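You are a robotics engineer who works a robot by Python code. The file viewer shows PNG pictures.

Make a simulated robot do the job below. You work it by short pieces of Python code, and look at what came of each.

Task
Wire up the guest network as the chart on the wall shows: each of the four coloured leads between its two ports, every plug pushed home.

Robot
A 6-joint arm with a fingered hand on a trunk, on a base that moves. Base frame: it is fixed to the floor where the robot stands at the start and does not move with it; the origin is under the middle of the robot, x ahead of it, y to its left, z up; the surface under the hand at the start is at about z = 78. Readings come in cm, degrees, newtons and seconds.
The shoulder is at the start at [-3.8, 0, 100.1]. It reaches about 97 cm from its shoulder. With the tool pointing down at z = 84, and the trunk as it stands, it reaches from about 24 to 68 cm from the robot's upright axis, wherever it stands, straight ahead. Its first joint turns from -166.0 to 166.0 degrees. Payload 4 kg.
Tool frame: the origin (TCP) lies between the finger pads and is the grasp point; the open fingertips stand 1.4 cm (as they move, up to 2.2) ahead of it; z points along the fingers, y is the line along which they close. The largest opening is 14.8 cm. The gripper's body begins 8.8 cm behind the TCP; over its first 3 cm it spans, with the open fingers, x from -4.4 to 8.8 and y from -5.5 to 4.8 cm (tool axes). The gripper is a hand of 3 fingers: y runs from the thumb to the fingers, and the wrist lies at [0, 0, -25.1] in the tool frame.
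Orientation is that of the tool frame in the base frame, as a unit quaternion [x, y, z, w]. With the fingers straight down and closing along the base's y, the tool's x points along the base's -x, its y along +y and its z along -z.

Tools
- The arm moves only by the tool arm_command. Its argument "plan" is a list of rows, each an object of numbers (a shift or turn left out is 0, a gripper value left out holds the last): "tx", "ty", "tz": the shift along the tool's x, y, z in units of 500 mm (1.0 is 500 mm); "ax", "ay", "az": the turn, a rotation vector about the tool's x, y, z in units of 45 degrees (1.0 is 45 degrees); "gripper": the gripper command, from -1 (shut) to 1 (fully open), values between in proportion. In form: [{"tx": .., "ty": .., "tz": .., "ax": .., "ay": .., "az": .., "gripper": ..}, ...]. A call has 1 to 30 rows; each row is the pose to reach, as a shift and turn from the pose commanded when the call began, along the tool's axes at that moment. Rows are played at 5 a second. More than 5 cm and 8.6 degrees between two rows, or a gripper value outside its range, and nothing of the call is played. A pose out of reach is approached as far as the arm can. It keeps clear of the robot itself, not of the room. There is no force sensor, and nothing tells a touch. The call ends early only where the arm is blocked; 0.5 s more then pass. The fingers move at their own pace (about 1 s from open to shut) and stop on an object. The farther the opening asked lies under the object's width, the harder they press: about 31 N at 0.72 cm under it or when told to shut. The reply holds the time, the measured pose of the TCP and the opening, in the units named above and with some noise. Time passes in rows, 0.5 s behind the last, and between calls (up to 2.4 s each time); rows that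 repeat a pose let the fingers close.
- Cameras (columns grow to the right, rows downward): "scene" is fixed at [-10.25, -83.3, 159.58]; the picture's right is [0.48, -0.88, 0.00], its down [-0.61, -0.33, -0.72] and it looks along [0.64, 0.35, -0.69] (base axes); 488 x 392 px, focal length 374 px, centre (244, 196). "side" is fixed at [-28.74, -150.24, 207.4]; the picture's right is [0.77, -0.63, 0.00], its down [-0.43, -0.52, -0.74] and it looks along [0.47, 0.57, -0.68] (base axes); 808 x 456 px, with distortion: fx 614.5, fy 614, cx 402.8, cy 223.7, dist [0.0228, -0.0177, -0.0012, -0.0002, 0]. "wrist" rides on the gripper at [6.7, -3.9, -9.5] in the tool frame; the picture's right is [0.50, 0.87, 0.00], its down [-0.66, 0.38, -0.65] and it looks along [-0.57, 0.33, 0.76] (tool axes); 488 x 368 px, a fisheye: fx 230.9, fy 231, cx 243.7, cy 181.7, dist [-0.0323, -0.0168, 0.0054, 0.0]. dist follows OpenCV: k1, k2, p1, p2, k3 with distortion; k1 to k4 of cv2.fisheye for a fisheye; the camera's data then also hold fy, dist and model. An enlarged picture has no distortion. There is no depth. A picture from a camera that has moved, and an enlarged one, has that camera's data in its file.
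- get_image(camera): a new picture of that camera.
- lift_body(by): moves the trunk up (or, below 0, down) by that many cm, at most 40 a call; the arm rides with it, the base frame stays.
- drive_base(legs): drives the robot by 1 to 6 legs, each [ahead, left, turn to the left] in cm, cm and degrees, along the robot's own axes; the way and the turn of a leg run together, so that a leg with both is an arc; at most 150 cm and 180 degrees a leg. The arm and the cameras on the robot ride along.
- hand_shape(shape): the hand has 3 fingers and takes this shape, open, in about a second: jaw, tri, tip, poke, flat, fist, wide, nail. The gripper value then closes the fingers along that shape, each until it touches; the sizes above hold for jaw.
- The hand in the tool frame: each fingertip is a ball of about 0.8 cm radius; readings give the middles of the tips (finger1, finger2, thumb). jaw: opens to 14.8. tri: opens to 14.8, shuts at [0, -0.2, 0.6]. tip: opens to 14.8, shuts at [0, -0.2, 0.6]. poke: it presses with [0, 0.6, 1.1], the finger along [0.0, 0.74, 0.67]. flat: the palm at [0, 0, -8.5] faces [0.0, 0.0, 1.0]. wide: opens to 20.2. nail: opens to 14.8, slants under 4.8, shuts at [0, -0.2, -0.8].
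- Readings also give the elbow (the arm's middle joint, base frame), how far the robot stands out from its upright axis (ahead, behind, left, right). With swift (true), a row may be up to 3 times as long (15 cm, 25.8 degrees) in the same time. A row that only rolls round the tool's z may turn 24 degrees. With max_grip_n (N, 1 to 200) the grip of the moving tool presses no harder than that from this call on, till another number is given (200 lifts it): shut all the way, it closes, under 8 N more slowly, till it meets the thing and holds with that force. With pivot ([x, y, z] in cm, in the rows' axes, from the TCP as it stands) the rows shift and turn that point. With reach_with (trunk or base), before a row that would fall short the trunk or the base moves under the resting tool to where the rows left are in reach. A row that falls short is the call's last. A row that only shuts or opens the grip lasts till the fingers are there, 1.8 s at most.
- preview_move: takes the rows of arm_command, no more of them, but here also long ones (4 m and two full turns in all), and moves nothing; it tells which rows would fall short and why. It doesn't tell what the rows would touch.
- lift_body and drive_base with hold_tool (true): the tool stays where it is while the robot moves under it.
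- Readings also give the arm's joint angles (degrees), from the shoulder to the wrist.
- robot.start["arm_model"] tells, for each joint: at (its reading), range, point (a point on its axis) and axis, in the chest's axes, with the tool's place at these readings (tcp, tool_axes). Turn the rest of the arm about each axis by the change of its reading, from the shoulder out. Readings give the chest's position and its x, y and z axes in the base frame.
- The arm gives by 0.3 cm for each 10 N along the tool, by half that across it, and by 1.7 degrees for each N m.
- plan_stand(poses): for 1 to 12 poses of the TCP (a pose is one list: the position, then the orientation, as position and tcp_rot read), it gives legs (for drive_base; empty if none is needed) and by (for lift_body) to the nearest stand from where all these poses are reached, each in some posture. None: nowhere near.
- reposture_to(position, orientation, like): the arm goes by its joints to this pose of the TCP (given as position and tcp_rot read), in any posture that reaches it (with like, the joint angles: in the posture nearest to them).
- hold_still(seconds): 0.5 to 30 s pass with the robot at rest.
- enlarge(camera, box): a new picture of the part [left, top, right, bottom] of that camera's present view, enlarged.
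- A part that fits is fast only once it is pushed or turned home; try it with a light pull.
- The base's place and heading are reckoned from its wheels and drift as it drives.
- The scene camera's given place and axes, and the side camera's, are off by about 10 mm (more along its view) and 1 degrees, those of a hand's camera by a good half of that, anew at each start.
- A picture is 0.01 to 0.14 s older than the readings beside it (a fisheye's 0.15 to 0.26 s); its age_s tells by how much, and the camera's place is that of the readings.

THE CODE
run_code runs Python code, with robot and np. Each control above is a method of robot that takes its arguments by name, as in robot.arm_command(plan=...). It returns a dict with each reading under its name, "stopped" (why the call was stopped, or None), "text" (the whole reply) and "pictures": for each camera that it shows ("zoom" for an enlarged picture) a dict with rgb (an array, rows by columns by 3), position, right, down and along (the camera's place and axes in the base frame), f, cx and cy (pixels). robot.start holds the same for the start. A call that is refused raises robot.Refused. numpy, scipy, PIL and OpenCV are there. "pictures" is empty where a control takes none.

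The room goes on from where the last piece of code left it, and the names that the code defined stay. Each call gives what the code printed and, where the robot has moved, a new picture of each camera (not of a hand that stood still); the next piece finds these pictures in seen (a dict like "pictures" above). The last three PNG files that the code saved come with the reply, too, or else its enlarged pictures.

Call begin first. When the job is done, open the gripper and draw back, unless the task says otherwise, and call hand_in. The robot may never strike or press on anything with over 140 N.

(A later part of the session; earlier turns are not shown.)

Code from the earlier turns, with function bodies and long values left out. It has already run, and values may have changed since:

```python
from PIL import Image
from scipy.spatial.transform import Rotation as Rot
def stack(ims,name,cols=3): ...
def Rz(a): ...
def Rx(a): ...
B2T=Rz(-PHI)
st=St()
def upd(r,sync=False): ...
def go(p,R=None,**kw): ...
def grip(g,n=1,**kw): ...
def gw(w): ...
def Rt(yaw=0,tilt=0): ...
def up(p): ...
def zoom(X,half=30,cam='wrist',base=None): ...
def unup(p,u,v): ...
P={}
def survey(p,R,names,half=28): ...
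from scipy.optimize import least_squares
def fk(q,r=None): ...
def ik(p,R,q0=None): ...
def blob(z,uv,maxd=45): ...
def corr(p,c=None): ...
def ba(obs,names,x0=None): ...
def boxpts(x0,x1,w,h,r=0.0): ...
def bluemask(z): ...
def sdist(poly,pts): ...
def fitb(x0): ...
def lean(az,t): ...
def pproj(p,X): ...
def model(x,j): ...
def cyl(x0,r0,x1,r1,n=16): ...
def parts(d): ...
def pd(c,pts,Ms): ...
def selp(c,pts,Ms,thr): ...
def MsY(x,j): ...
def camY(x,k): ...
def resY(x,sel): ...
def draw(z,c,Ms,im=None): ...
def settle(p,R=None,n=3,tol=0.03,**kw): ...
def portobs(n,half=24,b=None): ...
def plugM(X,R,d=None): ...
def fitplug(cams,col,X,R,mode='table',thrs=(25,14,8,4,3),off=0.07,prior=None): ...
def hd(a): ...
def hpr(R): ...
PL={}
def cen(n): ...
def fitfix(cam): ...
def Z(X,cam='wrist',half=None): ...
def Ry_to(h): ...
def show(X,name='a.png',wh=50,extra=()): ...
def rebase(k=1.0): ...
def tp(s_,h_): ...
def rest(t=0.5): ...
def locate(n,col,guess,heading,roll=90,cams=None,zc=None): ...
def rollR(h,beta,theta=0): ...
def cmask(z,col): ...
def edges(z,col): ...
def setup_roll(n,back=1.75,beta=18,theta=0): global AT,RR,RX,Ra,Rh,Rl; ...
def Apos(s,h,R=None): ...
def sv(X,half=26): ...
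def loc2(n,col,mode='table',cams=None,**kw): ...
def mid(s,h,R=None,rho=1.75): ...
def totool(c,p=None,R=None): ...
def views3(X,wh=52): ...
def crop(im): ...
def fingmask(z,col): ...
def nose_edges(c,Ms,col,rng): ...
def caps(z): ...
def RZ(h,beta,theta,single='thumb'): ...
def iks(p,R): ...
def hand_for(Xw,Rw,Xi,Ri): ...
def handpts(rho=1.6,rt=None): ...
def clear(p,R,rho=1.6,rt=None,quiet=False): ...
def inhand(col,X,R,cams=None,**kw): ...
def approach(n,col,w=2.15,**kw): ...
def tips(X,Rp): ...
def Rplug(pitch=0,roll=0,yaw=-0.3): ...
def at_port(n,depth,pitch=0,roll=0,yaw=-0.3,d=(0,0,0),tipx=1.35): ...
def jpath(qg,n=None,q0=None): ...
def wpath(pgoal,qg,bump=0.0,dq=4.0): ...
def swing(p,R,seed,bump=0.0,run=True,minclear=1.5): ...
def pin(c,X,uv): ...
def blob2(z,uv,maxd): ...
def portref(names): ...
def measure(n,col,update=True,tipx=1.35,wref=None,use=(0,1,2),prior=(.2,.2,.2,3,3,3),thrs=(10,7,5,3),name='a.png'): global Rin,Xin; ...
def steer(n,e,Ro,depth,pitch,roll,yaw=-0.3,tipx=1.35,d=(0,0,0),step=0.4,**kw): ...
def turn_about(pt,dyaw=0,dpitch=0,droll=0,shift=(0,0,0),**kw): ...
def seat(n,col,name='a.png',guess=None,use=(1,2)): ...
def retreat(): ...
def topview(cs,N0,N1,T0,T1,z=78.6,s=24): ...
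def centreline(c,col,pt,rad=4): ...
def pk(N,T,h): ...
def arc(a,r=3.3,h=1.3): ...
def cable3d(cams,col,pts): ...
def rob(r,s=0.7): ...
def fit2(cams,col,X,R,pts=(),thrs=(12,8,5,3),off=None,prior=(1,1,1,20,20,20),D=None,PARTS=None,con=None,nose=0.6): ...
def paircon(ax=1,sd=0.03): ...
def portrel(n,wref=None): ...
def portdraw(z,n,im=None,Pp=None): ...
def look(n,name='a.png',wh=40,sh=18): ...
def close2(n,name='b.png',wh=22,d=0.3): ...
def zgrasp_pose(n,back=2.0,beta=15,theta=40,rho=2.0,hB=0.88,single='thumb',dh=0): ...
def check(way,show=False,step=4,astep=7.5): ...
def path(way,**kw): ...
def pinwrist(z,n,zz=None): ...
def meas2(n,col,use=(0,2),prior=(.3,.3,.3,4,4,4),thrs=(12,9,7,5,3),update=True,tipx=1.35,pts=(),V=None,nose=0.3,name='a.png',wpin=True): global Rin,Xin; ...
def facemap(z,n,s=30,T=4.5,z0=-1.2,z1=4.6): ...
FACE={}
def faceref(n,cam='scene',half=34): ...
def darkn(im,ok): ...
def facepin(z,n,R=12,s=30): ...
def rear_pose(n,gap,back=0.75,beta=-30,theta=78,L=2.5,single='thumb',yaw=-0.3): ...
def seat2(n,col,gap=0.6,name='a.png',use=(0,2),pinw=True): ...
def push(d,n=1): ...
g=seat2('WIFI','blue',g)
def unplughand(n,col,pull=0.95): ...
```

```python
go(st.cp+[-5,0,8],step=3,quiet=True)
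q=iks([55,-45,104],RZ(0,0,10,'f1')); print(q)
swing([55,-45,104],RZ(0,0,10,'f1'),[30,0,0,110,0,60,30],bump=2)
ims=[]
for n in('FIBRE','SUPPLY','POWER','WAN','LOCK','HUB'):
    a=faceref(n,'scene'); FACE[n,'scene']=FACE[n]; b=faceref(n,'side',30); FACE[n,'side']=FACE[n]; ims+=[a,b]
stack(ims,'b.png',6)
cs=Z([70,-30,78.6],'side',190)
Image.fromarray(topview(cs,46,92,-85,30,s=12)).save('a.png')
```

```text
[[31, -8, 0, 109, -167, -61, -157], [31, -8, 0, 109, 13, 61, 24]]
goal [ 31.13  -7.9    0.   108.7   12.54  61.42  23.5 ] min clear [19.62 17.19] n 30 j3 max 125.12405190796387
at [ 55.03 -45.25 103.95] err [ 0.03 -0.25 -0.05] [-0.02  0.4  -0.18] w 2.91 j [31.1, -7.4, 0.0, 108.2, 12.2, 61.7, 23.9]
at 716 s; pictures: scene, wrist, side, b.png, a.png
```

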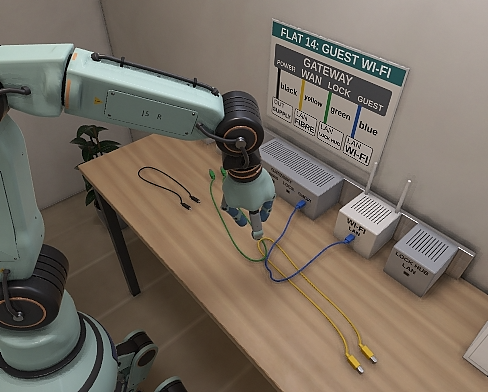

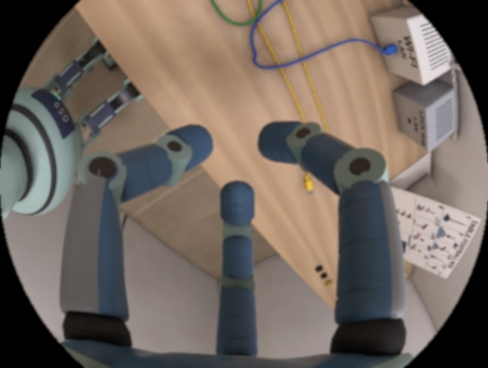

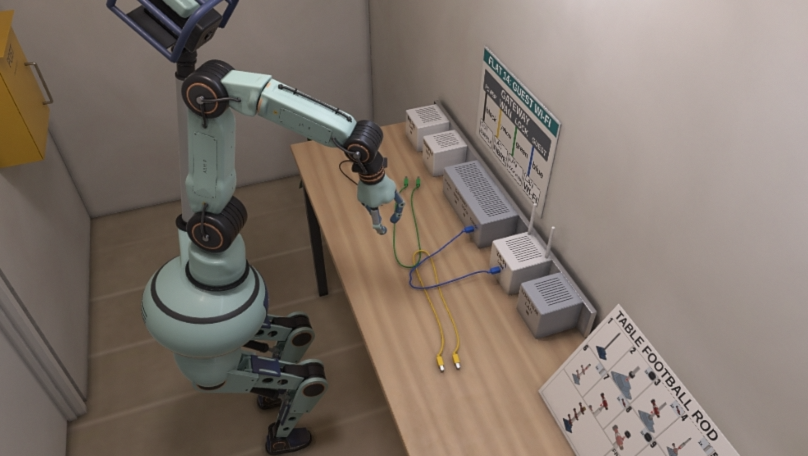

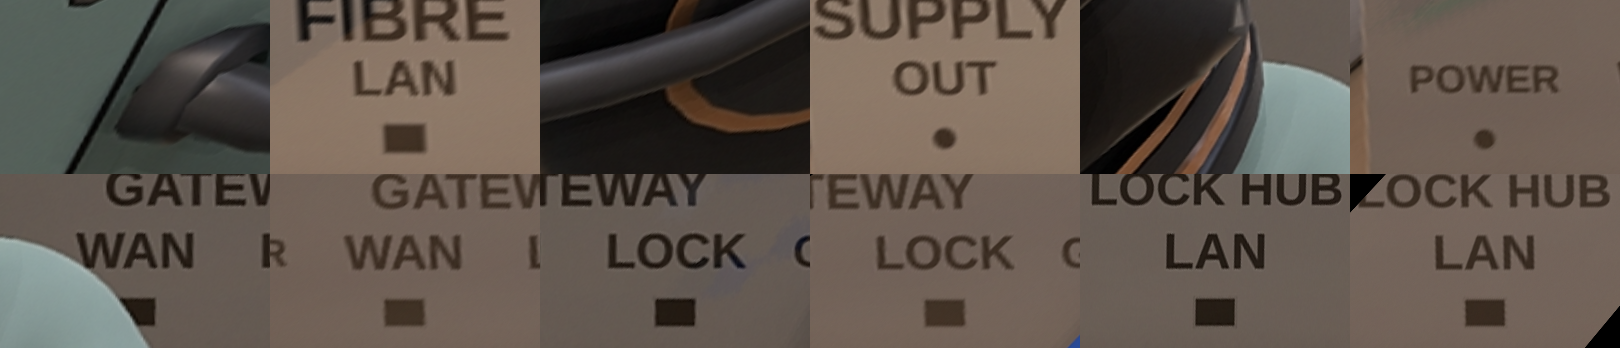

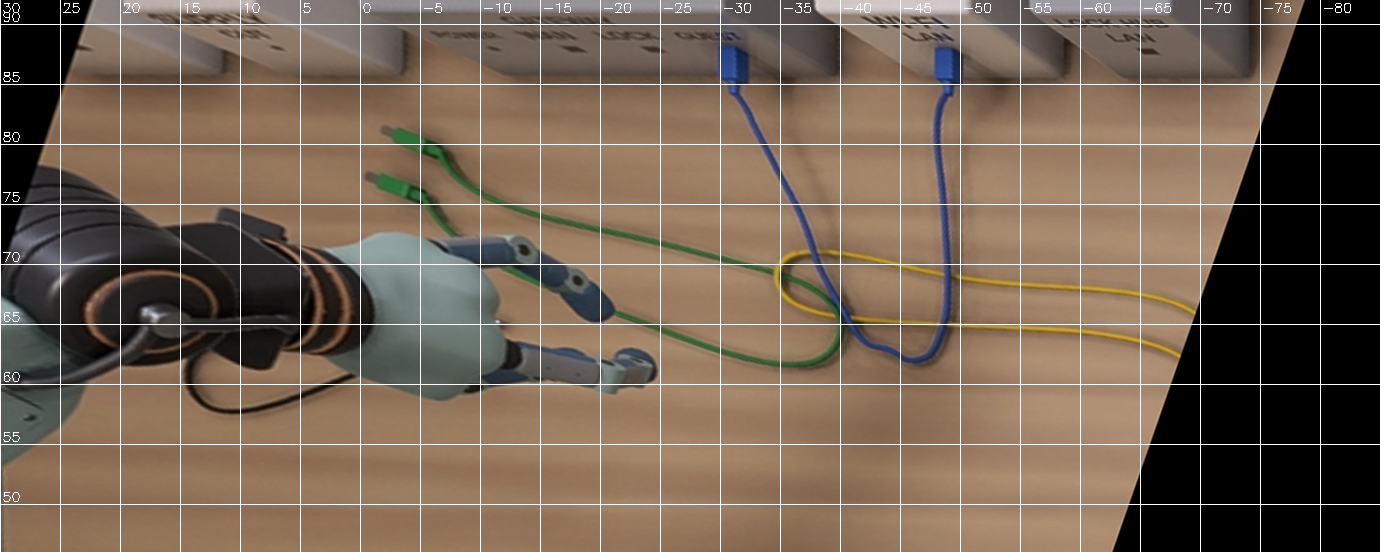

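```python
c1=[Z([78,-4,79],'side',26)]
i1=locate('g1','green',(76.3,-3.5),75,cams=c1); i2=locate('g2','green',(80.2,-4.8),75,cams=c1)
stack([crop(i) for i in i1+i2],'a.png')
p0,R0g=zgrasp_pose('g1',beta=0,theta=50,hB=1.0,back=1.9); clear(p0,R0g,1.9); S0=iks(p0,R0g); print(S0)
X,Rp=PL['g1']; Xi_,Ri_=R0g.T@(X-p0),R0g.T@Rp
Rw=Rplug(5,5); p1,R1=hand_for(P['HUB']+[-8,0,6],Rw,Xi_,Ri_); print(R1[:,2]); S1=iks(p1,R1); print(S1)
def twist(qa,qb,Ri):
    ps=[];zz=[]
    for s in np.linspace(0,1,80):
        R=fk(np.array(qa)*(1-s)+np.array(qb)*s)[1]; Rp_=R@Ri; b=-Rp_[:,0]; ax=np.cross(b,[0,0,-1]); an=np.arctan2(np.linalg.norm(ax),-b[2])
        y=Rot.from_rotvec(ax/np.linalg.norm(ax)*an).apply(Rp_[:,1]); ps.append(np.arctan2(y[1],y[0])); zz.append((Rp_[2,0],R[2,2]))
    ps=np.degrees(np.unwrap(ps)); zz=np.array(zz); return round(ps[-1]-ps[0]),'nose z range',zz[:,0].min().round(2),zz[:,0].max().round(2),'tool z max',zz[:,1].max().round(2)
for a in S0:
    for b in S1: print(a,b,twist(a,b,Ri_))
```

```text
g1 [76.6  -2.76 78.94] [69.07  0.   90.  ]
g2 [80.4  -4.11 78.94] [68.32  0.   90.  ]
table: [('f1tip', np.float64(0.0)), ('f2tip', np.float64(0.0)), ('f2dip', np.float64(0.33)), ('f1dip', np.float64(0.33))] boxes: [('cam', np.float64(3.04)), ('f1pip', np.float64(6.43)), ('f1dip', np.float64(6.74))]
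[[-6, 36, 0, 98, -98, -43, -132], [-6, 36, 0, 98, 82, 43, 48]]
[ 0.75 -0.64 -0.12]
[[29, 37, 0, 110, -169, 60, -88], [29, 37, 0, 110, 11, -60, 92]]
[-6, 36, 0, 98, -98, -43, -132] [29, 37, 0, 110, -169, 60, -88] (-154, 'nose z range', np.float64(-0.54), np.float64(0.0), 'tool z max', np.float64(-0.11))
[-6, 36, 0, 98, -98, -43, -132] [29, 37, 0, 110, 11, -60, 92] (206, 'nose z range', np.float64(-0.8), np.float64(0.04), 'tool z max', np.float64(-0.11))
[-6, 36, 0, 98, 82, 43, 48] [29, 37, 0, 110, -169, 60, -88] (206, 'nose z range', np.float64(-0.54), np.float64(0.26), 'tool z max', np.float64(-0.11))
[-6, 36, 0, 98, 82, 43, 48] [29, 37, 0, 110, 11, -60, 92] (-154, 'nose z range', np.float64(-0.54), np.float64(0.0), 'tool z max', np.float64(-0.11))
at 716 s; pictures: a.png
```

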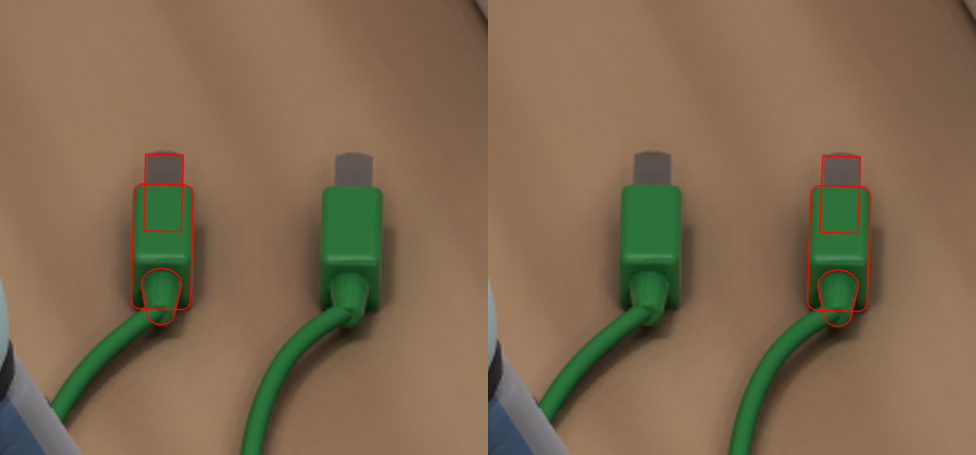

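```python
KW=dict(beta=0,theta=50,hB=1.0,back=1.9,single='thumb')
p,R=zgrasp_pose('g1',**KW)
swing(p+[-3,0,10],R,[-6,30,0,98,-98,-43,-132],bump=2)
go(p+[0,0,3.5],R,step=1.5)
ims=loc2('g1','green',thrs=(20,14,8,4,3)); stack(ims+[sv(cen('g1'),40)],'a.png')
```

```text
goal [  -6.71   22.43    0.    103.82 -106.08  -44.28 -121.17] min clear [10.12  9.74] n 37 j3 max 133.7507483899688
!! STOP None [-3.07 -7.08  3.18] [ 18.48   9.4  -42.92]
t: 724.9
position: [54.94, -41.61, 98.05]
tcp_rot: [-0.112, 0.918, -0.12, 0.362]
grip_width: 2.91
shape: jaw
fingertips: [[1.92, 1.06, 0.59], [-1.93, 1.12, 0.46], [0.0, -2.15, 0.52]]
joint angles: [-7.8, -9.8, 0.0, 133.5, -47.9, 0.4, -69.3]
elbow: [10.85, -32.73, 137.46]
out of reach, approached as far as the arm can: row 16 (row 16: the arm can't take that pose from this posture; short by 0.6 cm and 4.0 degrees)
joints allow a turn about the tool's z of: [360.0, -160.0]
trunk travel left (down, up): [-15.0, 16.7]
robot x, y, heading: [10.12, -32.31, -20.1]
stands out: [48.0, 31.6, 36.5, 26.0]
chest position: [3.71, -29.94, 100.67]
chest axes: [[0.9212, -0.3362, -0.1961], [0.3428, 0.9394, 0.0], [0.1842, -0.0672, 0.9806]]
Traceback (most recent call last):
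  File "code140", line 4, in <module>
    swing(p+[-3,0,10],R,[-6,30,0,98,-98,-43,-132],bump=2)
    ~~~~~^^^^^^^^^^^^^^^^^^^^^^^^^^^^^^^^^^^^^^^^^^^^^^^^
  File "code59", line 17, in swing
    if run: _path(way,step=4.5,astep=8)
            ~~~~~^^^^^^^^^^^^^^^^^^^^^^
  File "code9", line 41, in path
    print('!! STOP',r['stopped'],e,ea); print(r['text']); upd(r,True); raise RuntimeError('move stopped')
                                                                       ^^^^^^^^^^^^^^^^^^^^^^^^^^^^^^^^^^
RuntimeError: move stopped
at 725 s; pictures: scene, wrist, side
```

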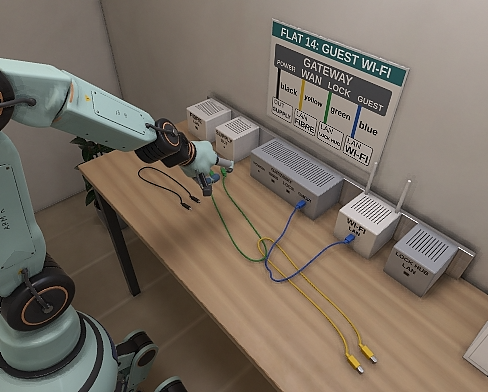

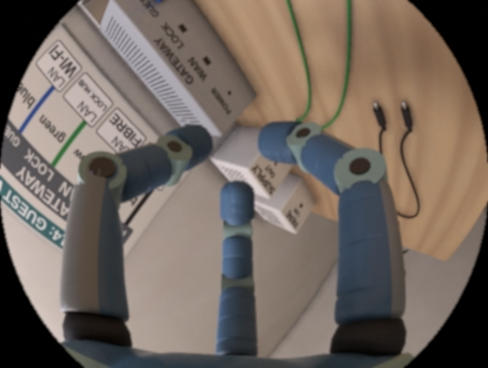

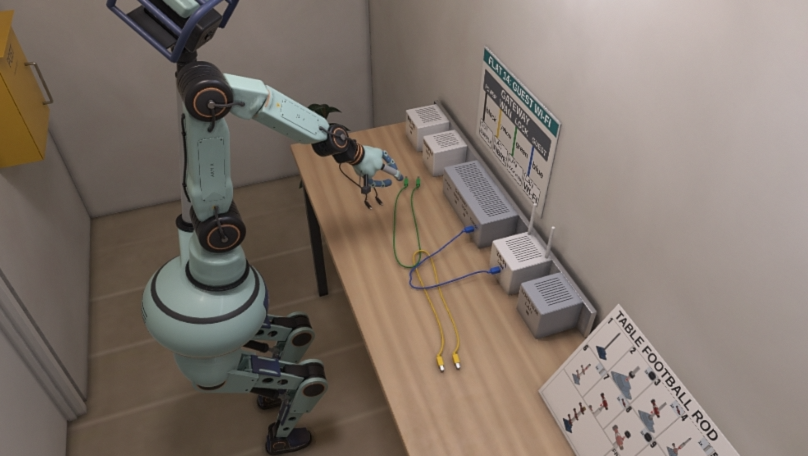

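```python
def repost(p,R,seed):
    q,e=ik(np.array(p,float),R,seed); assert e<0.05,(q,e)
    r=robot.reposture_to(position=[float(x) for x in B2T.T@np.array(p,float)],orientation=[float(x) for x in Rot.from_matrix(B2T.T@R).as_quat()],like=[float(x) for x in q])
    upd(r); st.cp,st.cR=np.array(p,float),R.copy(); print('repost',st.p,st.p-st.cp,r['joint angles'],r['stopped'])
    if r['stopped'] or np.linalg.norm(st.p-st.cp)>0.6: upd(r,True); print(r['text'])
    return r
repost(p+[-6,-3,14],R,[-6,30,0,98,-98,-43,-132])
go(p+[0,0,3.5],R,step=1.5)
ims=loc2('g1','green',thrs=(20,14,8,4,3)); stack(ims+[sv(cen('g1'),40)],'a.png')
```

```text
repost [70.02 -7.4  94.14] [0.1  0.14 0.03] [-3.4, 14.6, 0.0, 109.3, -109.3, -47.4, -119.5] None
at [75.91 -4.69 83.57] err [-0.01 -0.16 -0.04] [-0.03 -0.25  0.07] w 2.91 j [-6.2, 32.6, 0.0, 98.0, -101.8, -43.5, -127.6]
g1 [76.67 -2.61 78.85] [68.45  0.   90.  ] sd [0.1  0.12 0.14 1.   1.   0.62]
at 729 s; pictures: scene, wrist, side, a.png
```

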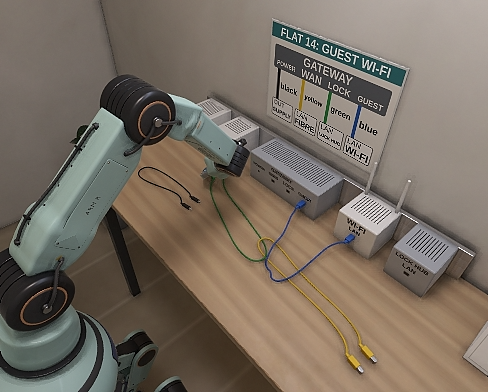

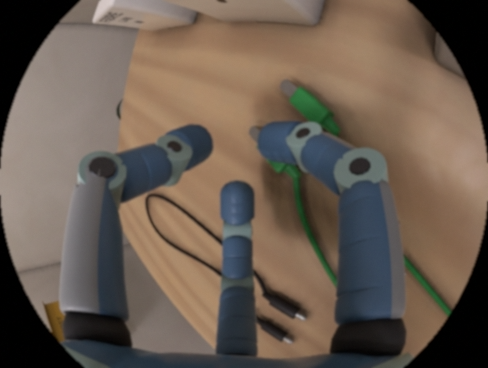

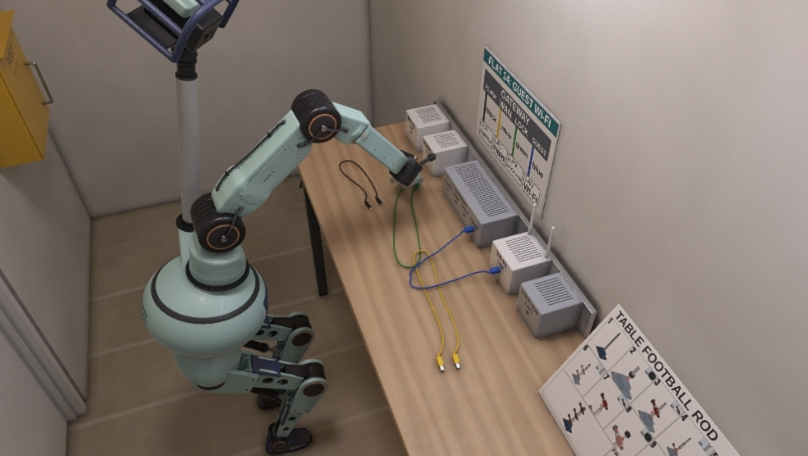

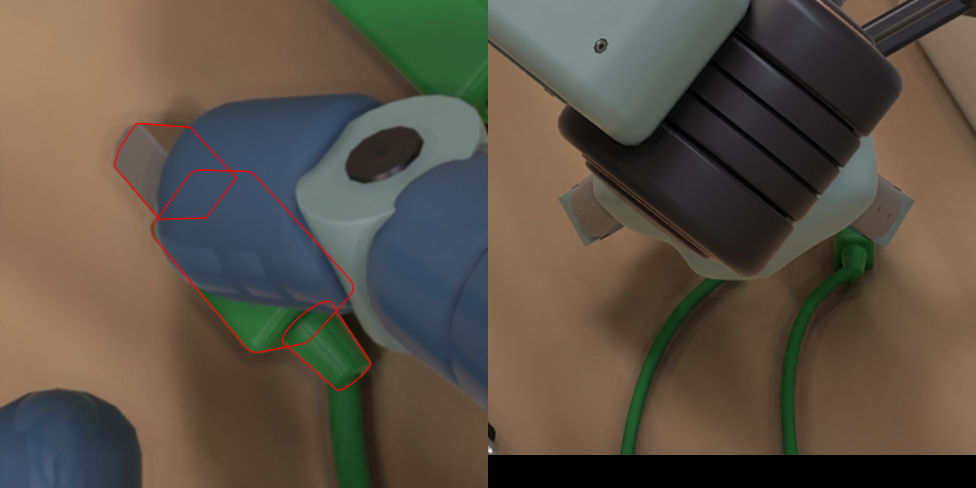

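```python
ims=approach('g1','green',w=2.15,**KW); stack(ims+[Z(cen('g1'),'scene',24)['rgb']],'a.png')
```

```text
table: [('f1tip', np.float64(0.01)), ('f2tip', np.float64(0.01)), ('f2dip', np.float64(0.34)), ('f1dip', np.float64(0.34))] boxes: [('cam', np.float64(3.07)), ('f1pip', np.float64(6.46)), ('f1dip', np.float64(6.74))]
grip 2.58 [[1.8, 0.95, 0.55], [-1.79, 1.08, 0.56], [0.03, -2.05, 0.61]] None
grip 2.1 [[1.5, 0.84, 0.6], [-1.47, 0.91, 0.52], [-0.08, -1.86, 0.66]] None
rest [75.86 -4.71 82.65] fk [75.86 -4.72 82.5 ] cmd [75.88 -4.58 82.5 ]
g1 [76.48 -2.48 78.88] [68.29  0.   90.  ] sd [0.07 0.08 0.05 1.   1.   0.21]
rest [75.86 -4.15 80.11] fk [75.84 -4.2  80.04] cmd [75.78 -4.24 80.11]
g1 [76.4  -2.39 78.85] [67.86  0.   90.  ] sd [0.07 0.07 0.05 1.   1.   0.14]
tips [[-1.95, 0.19, 1.81], [-1.95, 0.17, -1.41], [-0.13, 2.25, 0.08]]
at 735 s; pictures: scene, wrist, side, a.png
```

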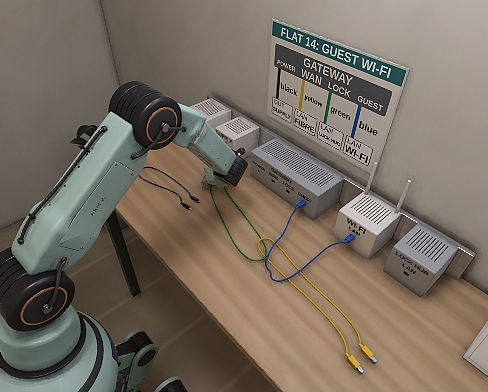

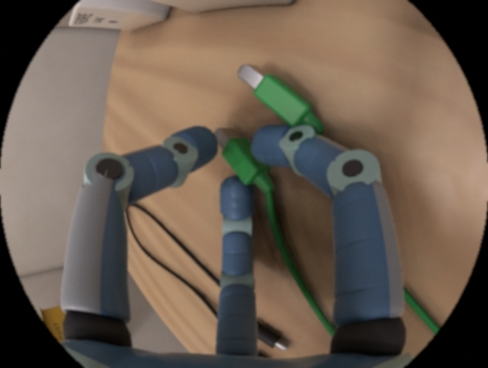

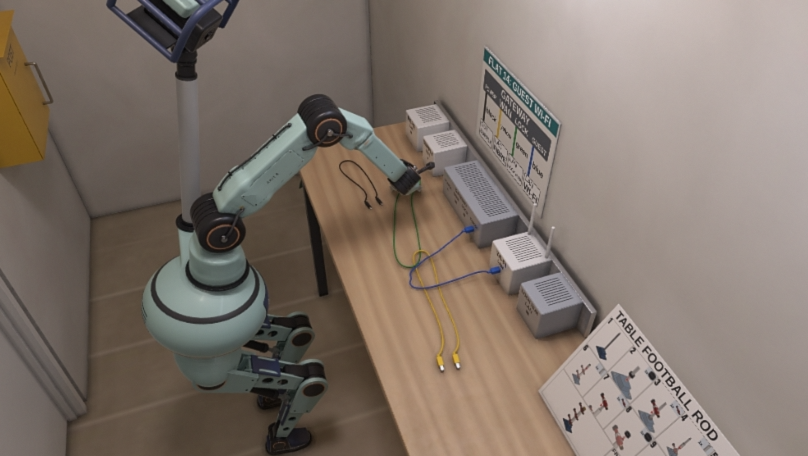

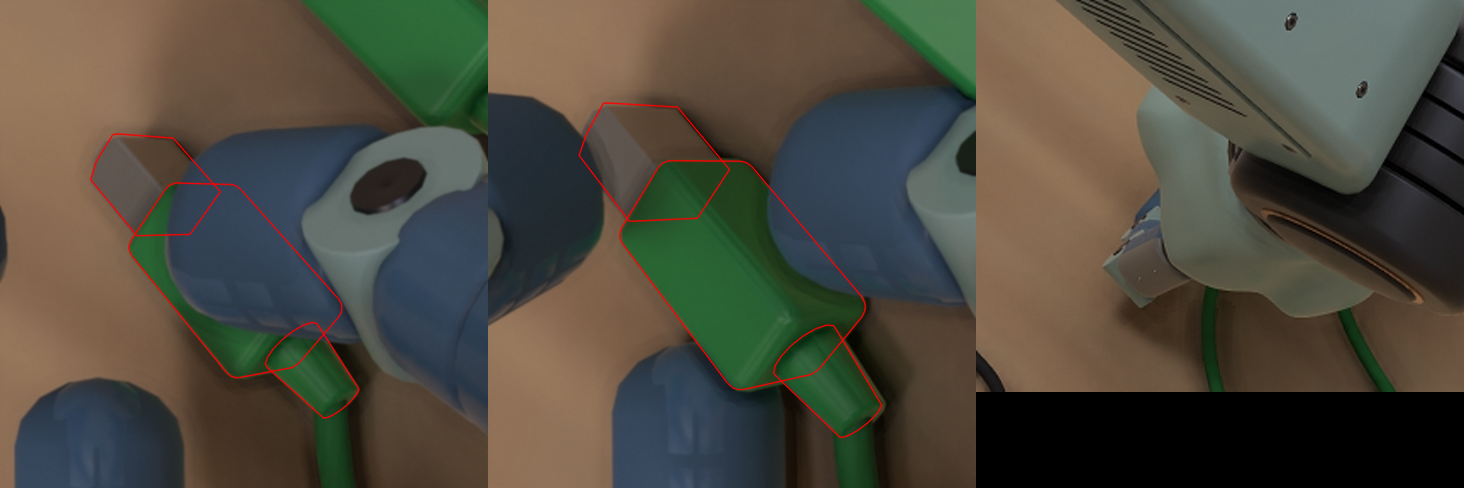

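```python
X,Rp=PL['g1']
go(st.cp+hd(68+90)*0.15,step=0.2,quiet=True)
grip(gw(1.8),3,max_grip_n=4); print(tips(X,Rp))
go(st.cp+[0,0,-0.15],step=0.2,quiet=True)
grip(gw(1.45),3); grip(gw(1.1),3); print(tips(X,Rp))
Xin,Rin=st.R.T@(X-st.p),st.R.T@Rp; print(Xin)
z=Z(cen('g1'),'wrist',48); a=draw(z,z,plugM(X,Rp))
go(st.cp+[0,0,1.5],step=0.5,quiet=True); go(st.cp+[-3,-1,5],step=1.2)
z=totool(Z(st.p+st.R@(Xin-Rin[:,0]*1.0),'wrist',48))
Xi,Ri,ims=inhand('green',Xin,Rin,[z],off=[.02],thrs=(16,12,9,7,5,3),prior=(.15,.3,.3,5,5,5),nose=0.2); stack([a]+ims,'a.png')
```

```text
grip 2.03 [[1.43, 0.72, 0.41], [-1.23, 0.7, 0.41], [0.07, -1.38, 0.42]] None
[[-1.94, 0.49, 1.46], [-1.94, 0.5, -1.2], [-0.59, 2.09, 0.09]]
grip 1.64 [[1.37, 0.63, 0.41], [-1.2, 0.59, 0.49], [-0.01, -1.19, 0.48]] None
grip 1.08 [[1.27, 0.67, 0.72], [-1.22, 0.58, 0.55], [-0.01, -1.45, 0.5]] None
[[-1.53, 0.14, 1.2], [-1.61, 0.31, -1.29], [-0.34, 1.91, -0.09]]
[ 0.08 -0.21  1.99]
at [72.73 -5.08 86.51] err [0.08 0.11 0.05] [ 0.01 -0.17 -0.19] w 1.08 j [-6.2, 25.5, 0.0, 106.0, -100.3, -42.8, -128.6]
in hand [-0.29 -0.25  2.34] world [73.19 -3.16 85.2 ] [66.43 -1.91 91.13] sd [0.04 0.03 0.07 1.18 0.81 1.21]
  tips in plug frame [[-1.83, 0.49, 1.64], [-1.91, 0.44, -0.82], [-0.56, 2.13, 0.25]]
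at 743 s; pictures: scene, wrist, side, a.png
```

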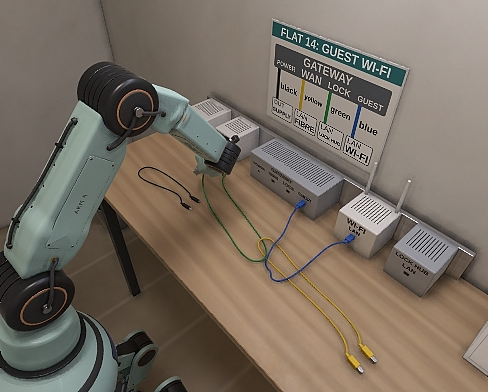

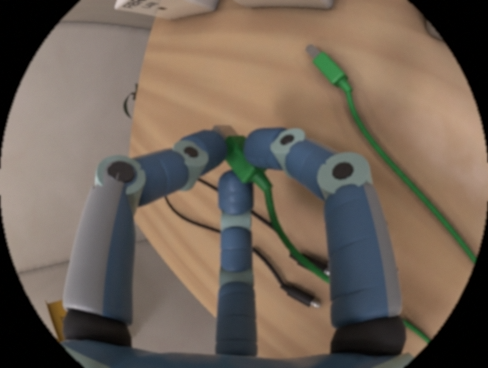

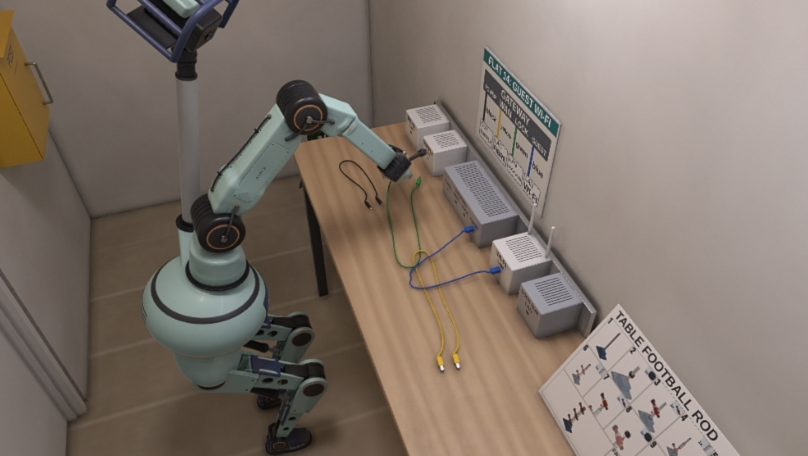

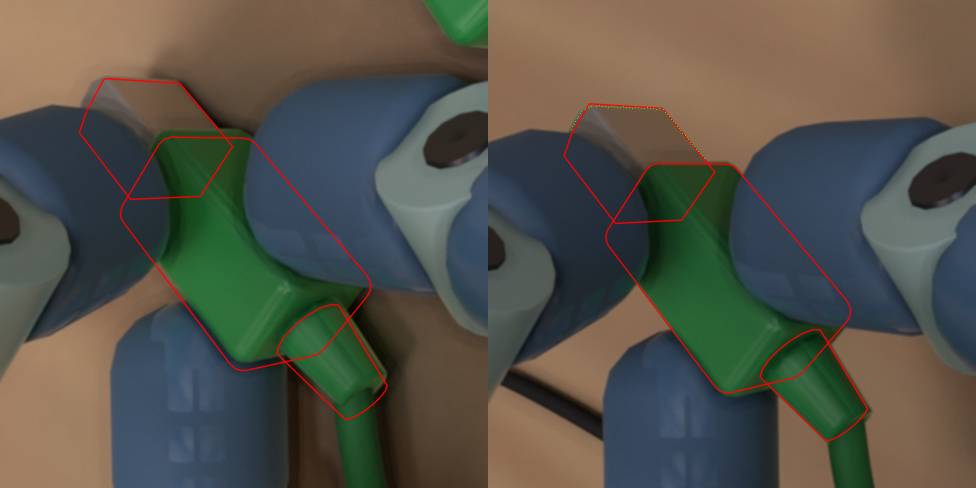

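```python
Xin=np.array([0,-0.35,2.0]); Rin=Ri@Rx(-90) if False else Ri
def wpath2(via,qg,dq=4.0,n=None):
    from scipy.interpolate import CubicSpline
    q0=np.array(st.r['joint angles'],float); qg=np.array(qg,float); pts=np.array([st.cp]+list(via),float)
    cs=CubicSpline(np.linspace(0,1,len(pts)),pts,bc_type='natural'); L=np.linalg.norm(np.diff(cs(np.linspace(0,1,50)),axis=0),axis=1).sum()
    n=n or int(max(np.abs(qg-q0).max()/dq,L/2.2))+1; q=q0.copy(); out=[]
    for s_ in np.linspace(0,1,n+1)[1:]:
        pt=cs(s_); w=q0+(qg-q0)*s_
        def f(x): w[[0,1,3]]=x; return fk(w)[0]-pt
        w[[0,1,3]]=least_squares(f,q[[0,1,3]]).x; q=w.copy(); out.append((*fk(q),q.copy()))
    return out
def showpath(W,hook=None,every=5):
    for w in W[::every]+[W[-1]]:
        Rp_=w[1]@Rin; print(w[0].round(0),'j',w[2].round(0),'plug hpr',hpr(Rp_).round(0),'clear',np.round(clear(w[0],w[1],quiet=True),1),'' if hook is None else 'len %.0f'%np.linalg.norm(w[0]-hook))
p1,R1=at_port('HUB',-7,5,5,d=(0,0,7)); qg,e=ik(p1,R1,[29,37,0,110,11,-60,92]); print(p1,qg,e)
W=wpath2([[60,-13,98],[53,-33,104],[58,-55,100],p1],qg); showpath(W,np.array([69,-35,78.5]))
```

```text
[ 75.34 -67.38  90.94] [ 28.67  34.89   0.   110.34  14.57 -57.17  87.53] 2.8741052409812125e-07
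[72. -6. 87.] j [  -6.   23.    0.  109.  -98.  -43. -125.] plug hpr [62. -2. 96.] clear [ 7.3 10.2] len 31
[67. -8. 92.] j [  -3.   12.    0.  123.  -88.  -44. -105.] plug hpr [ 39.  -1. 118.] clear [11.  15.9] len 31
[ 62. -11.  96.] j [  0.   1.   0. 136. -77. -46. -85.] plug hpr [ 17.   5. 138.] clear [14.6 22.3] len 31
[ 58. -15. 100.] j [  6. -12.   0. 148. -67. -47. -66.] plug hpr [ -3.  14. 157.] clear [18.  27.2] len 31
[ 55. -22. 102.] j [ 16. -24.   0. 158. -56. -48. -46.] plug hpr [-22.  24. 176.] clear [18.3 31.4] len 30
[ 53. -30. 104.] j [ 27. -30.   0. 164. -46. -50. -26.] plug hpr [ -36.   36. -163.] clear [18.4 34.1] len 30
[ 53. -39. 104.] j [ 35. -26.   0. 164. -36. -51.  -7.] plug hpr [ -39.   48. -135.] clear [19.1 34.3] len 30
[ 54. -47. 102.] j [ 39. -15.   0. 158. -25. -52.  13.] plug hpr [-25.  56. -96.] clear [19.7 32.3] len 31
[ 58. -55. 100.] j [ 39.  -2.   0. 149. -15. -54.  33.] plug hpr [ -5.  52. -55.] clear [17.6 28.2] len 31
[ 63. -60.  97.] j [ 36.  11.   0. 138.  -4. -55.  52.] plug hpr [  4.  39. -27.] clear [15.5 21.9] len 32
[ 70. -64.  94.] j [ 32.  24.   0. 124.   6. -56.  72.] plug hpr [ 4. 21. -8.] clear [12.4 14.4] len 33
[ 75. -67.  91.] j [ 29.  35.   0. 110.  15. -57.  88.] plug hpr [-0.  5.  5.] clear [8.2 8. ] len 35
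at 743 s; pictures: none, as the robot has not moved
```

```python
Rin=st.R.T@Rz(68)@Rx(90)
go([73.6,-3.6,82],step=1.2,quiet=True); go([73.6,-3.6,80.15],step=0.4); grip(gw(1.9),3); grip(gw(2.5),3)
go(st.cp+[0,0,2.5],step=0.6,quiet=True); go(st.cp+[-5,-3,12],step=3)
c1=[Z([74.3,-1.8,79],'wrist',50)]
i1=locate('g1','green',(73.9,-2.9),68,cams=c1); stack(i1,'a.png')
p,R=zgrasp_pose('g1',**KW)
X,Rp=PL['g1']; Xi_,Ri_=np.array([0,-0.35,2.0]),R.T@Rp
for dep,dz,yaw in((-8,6,-15),(-5,3,-8),(-2,1,-0.3),(0.7,0,-0.3)):
    Rw=Rplug(5,3,yaw); print(iks(*hand_for(P['HUB']+[dep-1.35,0,dz],Rw,Xi_,Ri_)))
```

```text
at [73.71 -3.48 80.17] err [0.11 0.12 0.02] [ 0.01 -0.17 -0.19] w 1.04 j [-7.8, 34.1, 0.0, 103.2, -93.0, -41.0, -136.9]
grip 1.89 [[1.32, 0.98, 0.49], [-1.23, 0.98, 0.41], [0.01, -1.76, 0.61]] None
grip 2.46 [[1.72, 1.0, 0.58], [-1.85, 1.02, 0.57], [-0.02, -1.94, 0.6]] None
at [68.44 -6.65 94.3 ] err [-0.16 -0.05 -0.35] [-0.25 -0.12 -0.29] w 2.44 j [-4.8, 12.6, 0.0, 112.4, -107.4, -45.4, -119.9]
g1 [74.24 -1.7  78.89] [68.61  0.   90.  ]
[[22, 39, 0, 107, -144, 62, -101], [22, 39, 0, 107, 36, -62, 79]]
[[24, 44, 0, 103, -154, 62, -97], [24, 44, 0, 103, 26, -62, 83]]
[[26, 48, 0, 98, -165, 60, -92], [26, 48, 0, 98, 15, -60, 88]]
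[[25, 51, 0, 92, -163, 57, -94], [25, 51, 0, 92, 17, -57, 86]]
at 751 s; pictures: scene, wrist, side, a.png
```

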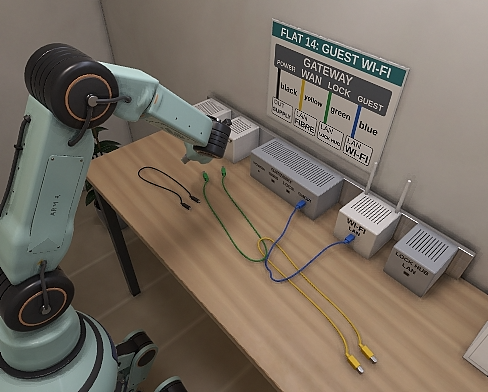

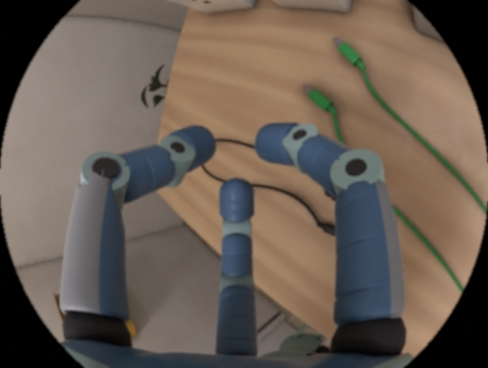

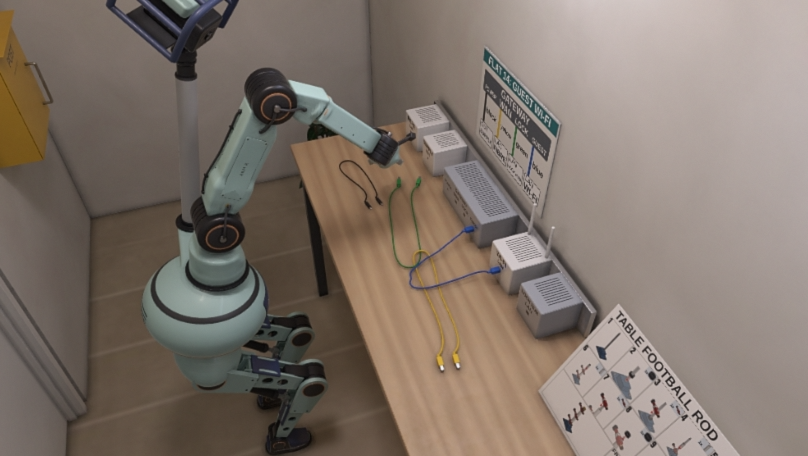

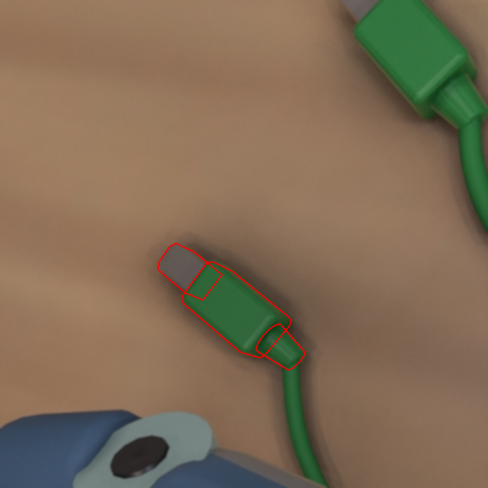

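```python
def regcheck(ports):
    out=[]
    for n in ports:
        z=Z(P[n]+[0,0,1.3],'wrist',45); o=facepin(z,n,R=30)
        if o is not None: v=P[n]-z['position']; out.append((n,o,v/np.linalg.norm(v)))
    return out
repost([66,-25,100],RZ(0,0,30,'f1'),[0,10,0,110,0,30,40])
r0=regcheck(['POWER','WAN','LOCK'])
r=robot.drive_base(legs=[[0,-12,0]]); upd(r,True); print(r['text'])
go([66,-25,100],RZ(0,0,30,'f1'),step=2); rest()
r1=regcheck(['POWER','WAN','LOCK'])
```

```text
repost [ 65.9  -24.97  99.89] [-0.1   0.03 -0.11] [-5.3, -7.7, 0.0, 119.3, -6.8, 27.2, 69.0] None
facepin 0.95 [ 0.09 -0.23  0.05]
facepin 0.87 [ 0.11 -0.21  0.11]
facepin 0.84 [ 0.15 -0.18  0.18]
t: 755.9
position: [50.19, -56.47, 99.95]
tcp_rot: [0.961, 0.097, 0.237, 0.107]
grip_width: 2.45
shape: jaw
fingertips: [[1.72, 1.0, 0.58], [-1.85, 1.02, 0.57], [-0.02, -1.94, 0.6]]
joint angles: [-5.2, -7.7, 0.0, 119.3, -6.5, 27.2, 68.6]
elbow: [8.15, -44.8, 137.15]
trunk travel left (down, up): [-15.0, 16.7]
robot x, y, heading: [5.9, -43.79, -19.7]
stands out: [49.7, 31.6, 36.3, 26.0]
chest position: [-0.48, -41.59, 100.71]
chest axes: [[0.9227, -0.3319, -0.196], [0.3386, 0.9409, 0.0008], [0.1842, -0.0672, 0.9806]]
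at [ 65.97 -25.08  99.97] err [-0.03 -0.08 -0.03] [-0.31 -0.08 -0.03] w 2.45 j [-24.9, -2.8, 0.0, 114.2, -30.2, 33.6, 104.4]
rest [ 65.97 -25.08  99.97] fk [ 65.88 -25.07 100.03] cmd [ 66. -25. 100.]
facepin 0.98 [-0.04  0.   -0.03]
facepin 0.93 [-0.05  0.02 -0.04]
facepin 0.90 [-0.04  0.07 -0.06]
at 759 s; pictures: scene, wrist, side, 1421_zoom.png, 1423_zoom.png, 1425_zoom.png
```

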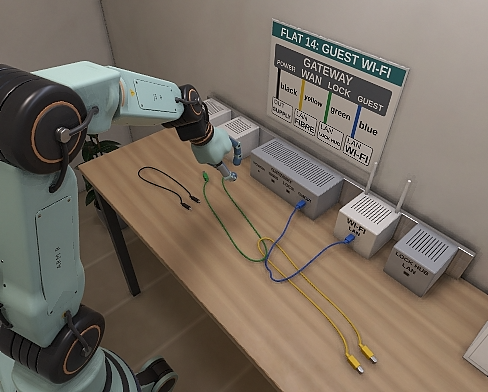

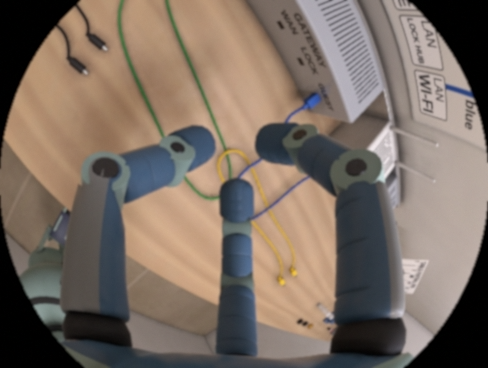

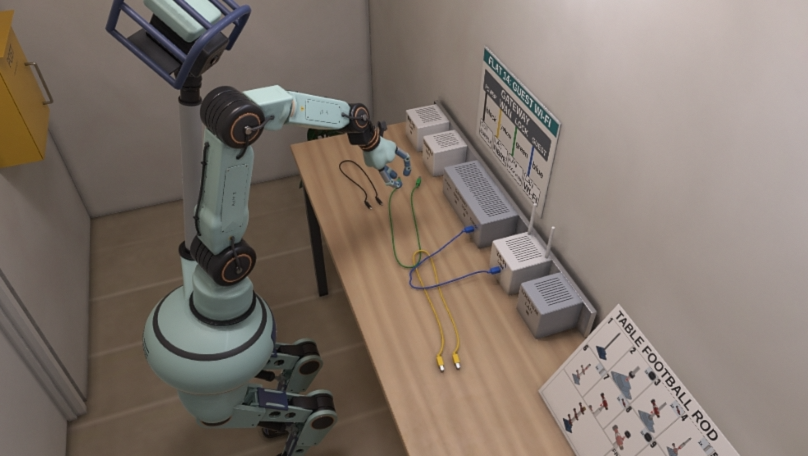

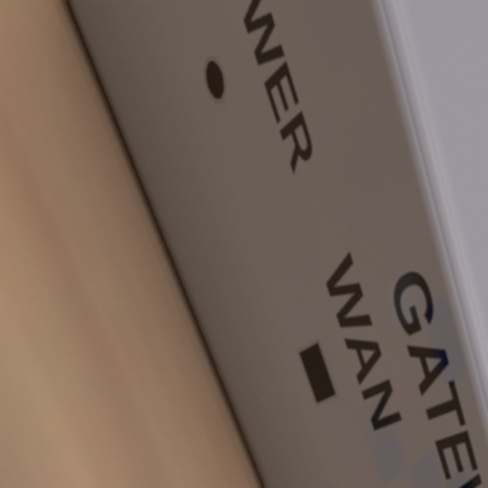

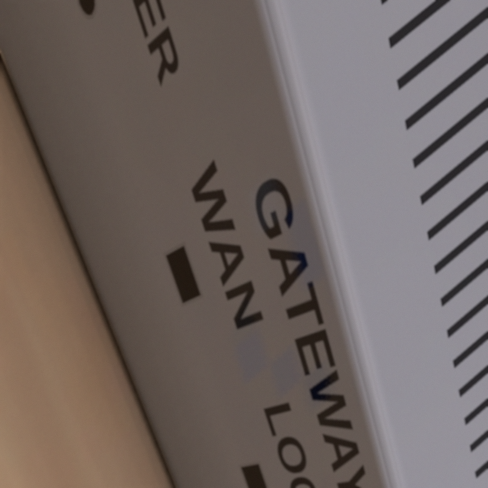

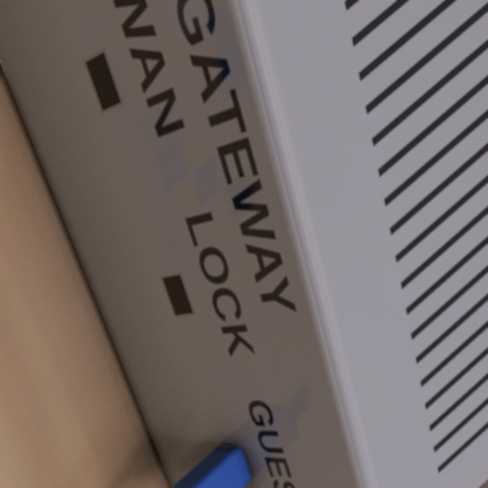

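```python
KW=dict(beta=0,theta=48,hB=1.0,back=2.0,single='thumb')
p,R=zgrasp_pose('g1',**KW); S=iks(p,R); print(S); seed=[s for s in S if s[5]>0][0]
X,Rp=PL['g1']; Xi_,Ri_=np.array([0,-0.35,2.0]),R.T@Rp
for dep,dz,yaw in((-8,6,-10),(-2,1,-0.3),(0.7,0,-0.3)):
    Rw=Rplug(5,3,yaw); print(iks(*hand_for(P['HUB']+[dep-1.35,0,dz],Rw,Xi_,Ri_)))
repost(p+[-5,-3,14],R,seed)
go(p+[0,0,3.2],R,step=1.5)
ims=approach('g1','green',w=2.15,**KW); stack(ims,'a.png')
```

```text
[[-21, 37, 0, 95, -93, -31, -126], [-21, 37, 0, 95, 86, 31, 54]]
[[10, 35, 0, 116, -135, 70, -103], [10, 35, 0, 116, 45, -70, 77]]
[[12, 44, 0, 106, -148, 67, -99], [12, 44, 0, 106, 32, -67, 81]]
[[12, 47, 0, 100, -147, 65, -101], [12, 47, 0, 100, 33, -65, 79]]
repost [68.49 -6.52 94.1 ] [-0.03  0.01 -0.01] [-20.7, 16.5, 0.0, 105.8, 69.7, 33.2, 73.4] None
at [73.48 -3.43 83.32] err [-0.04  0.09  0.01] [-0.1   0.24  0.16] w 2.45 j [-21.1, 33.8, 0.0, 95.6, 80.7, 31.1, 60.6]
table: [('f1tip', np.float64(0.02)), ('f2tip', np.float64(0.02)), ('f2dip', np.float64(0.41)), ('f1dip', np.float64(0.41))] boxes: [('cam', np.float64(5.36)), ('f1pip', np.float64(8.88)), ('f1dip', np.float64(9.19))]
grip 2.58 [[1.78, 1.12, 0.52], [-1.8, 1.09, 0.61], [-0.05, -2.11, 0.53]] None
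grip 2.06 [[1.6, 0.87, 0.64], [-1.53, 0.91, 0.61], [0.03, -1.79, 0.62]] None
rest [73.36 -3.77 82.62] fk [73.24 -3.8  82.53] cmd [73.44 -3.73 82.51]
g1 [74.13 -2.07 78.9 ] [67.81  0.   90.  ] sd [0.07 0.08 0.05 1.   1.   0.23]
rest [73.6  -3.81 80.15] fk [73.43 -3.93 80.08] cmd [73.38 -3.89 80.11]
g1 [74.23 -1.92 78.82] [67.21  0.   90.  ] sd [0.07 0.07 0.12 1.   1.   0.14]
tips [[-2.07, 0.26, 1.75], [-2.1, 0.24, -1.43], [-0.25, 2.32, 0.2]]
at 769 s; pictures: scene, wrist, side, a.png
```

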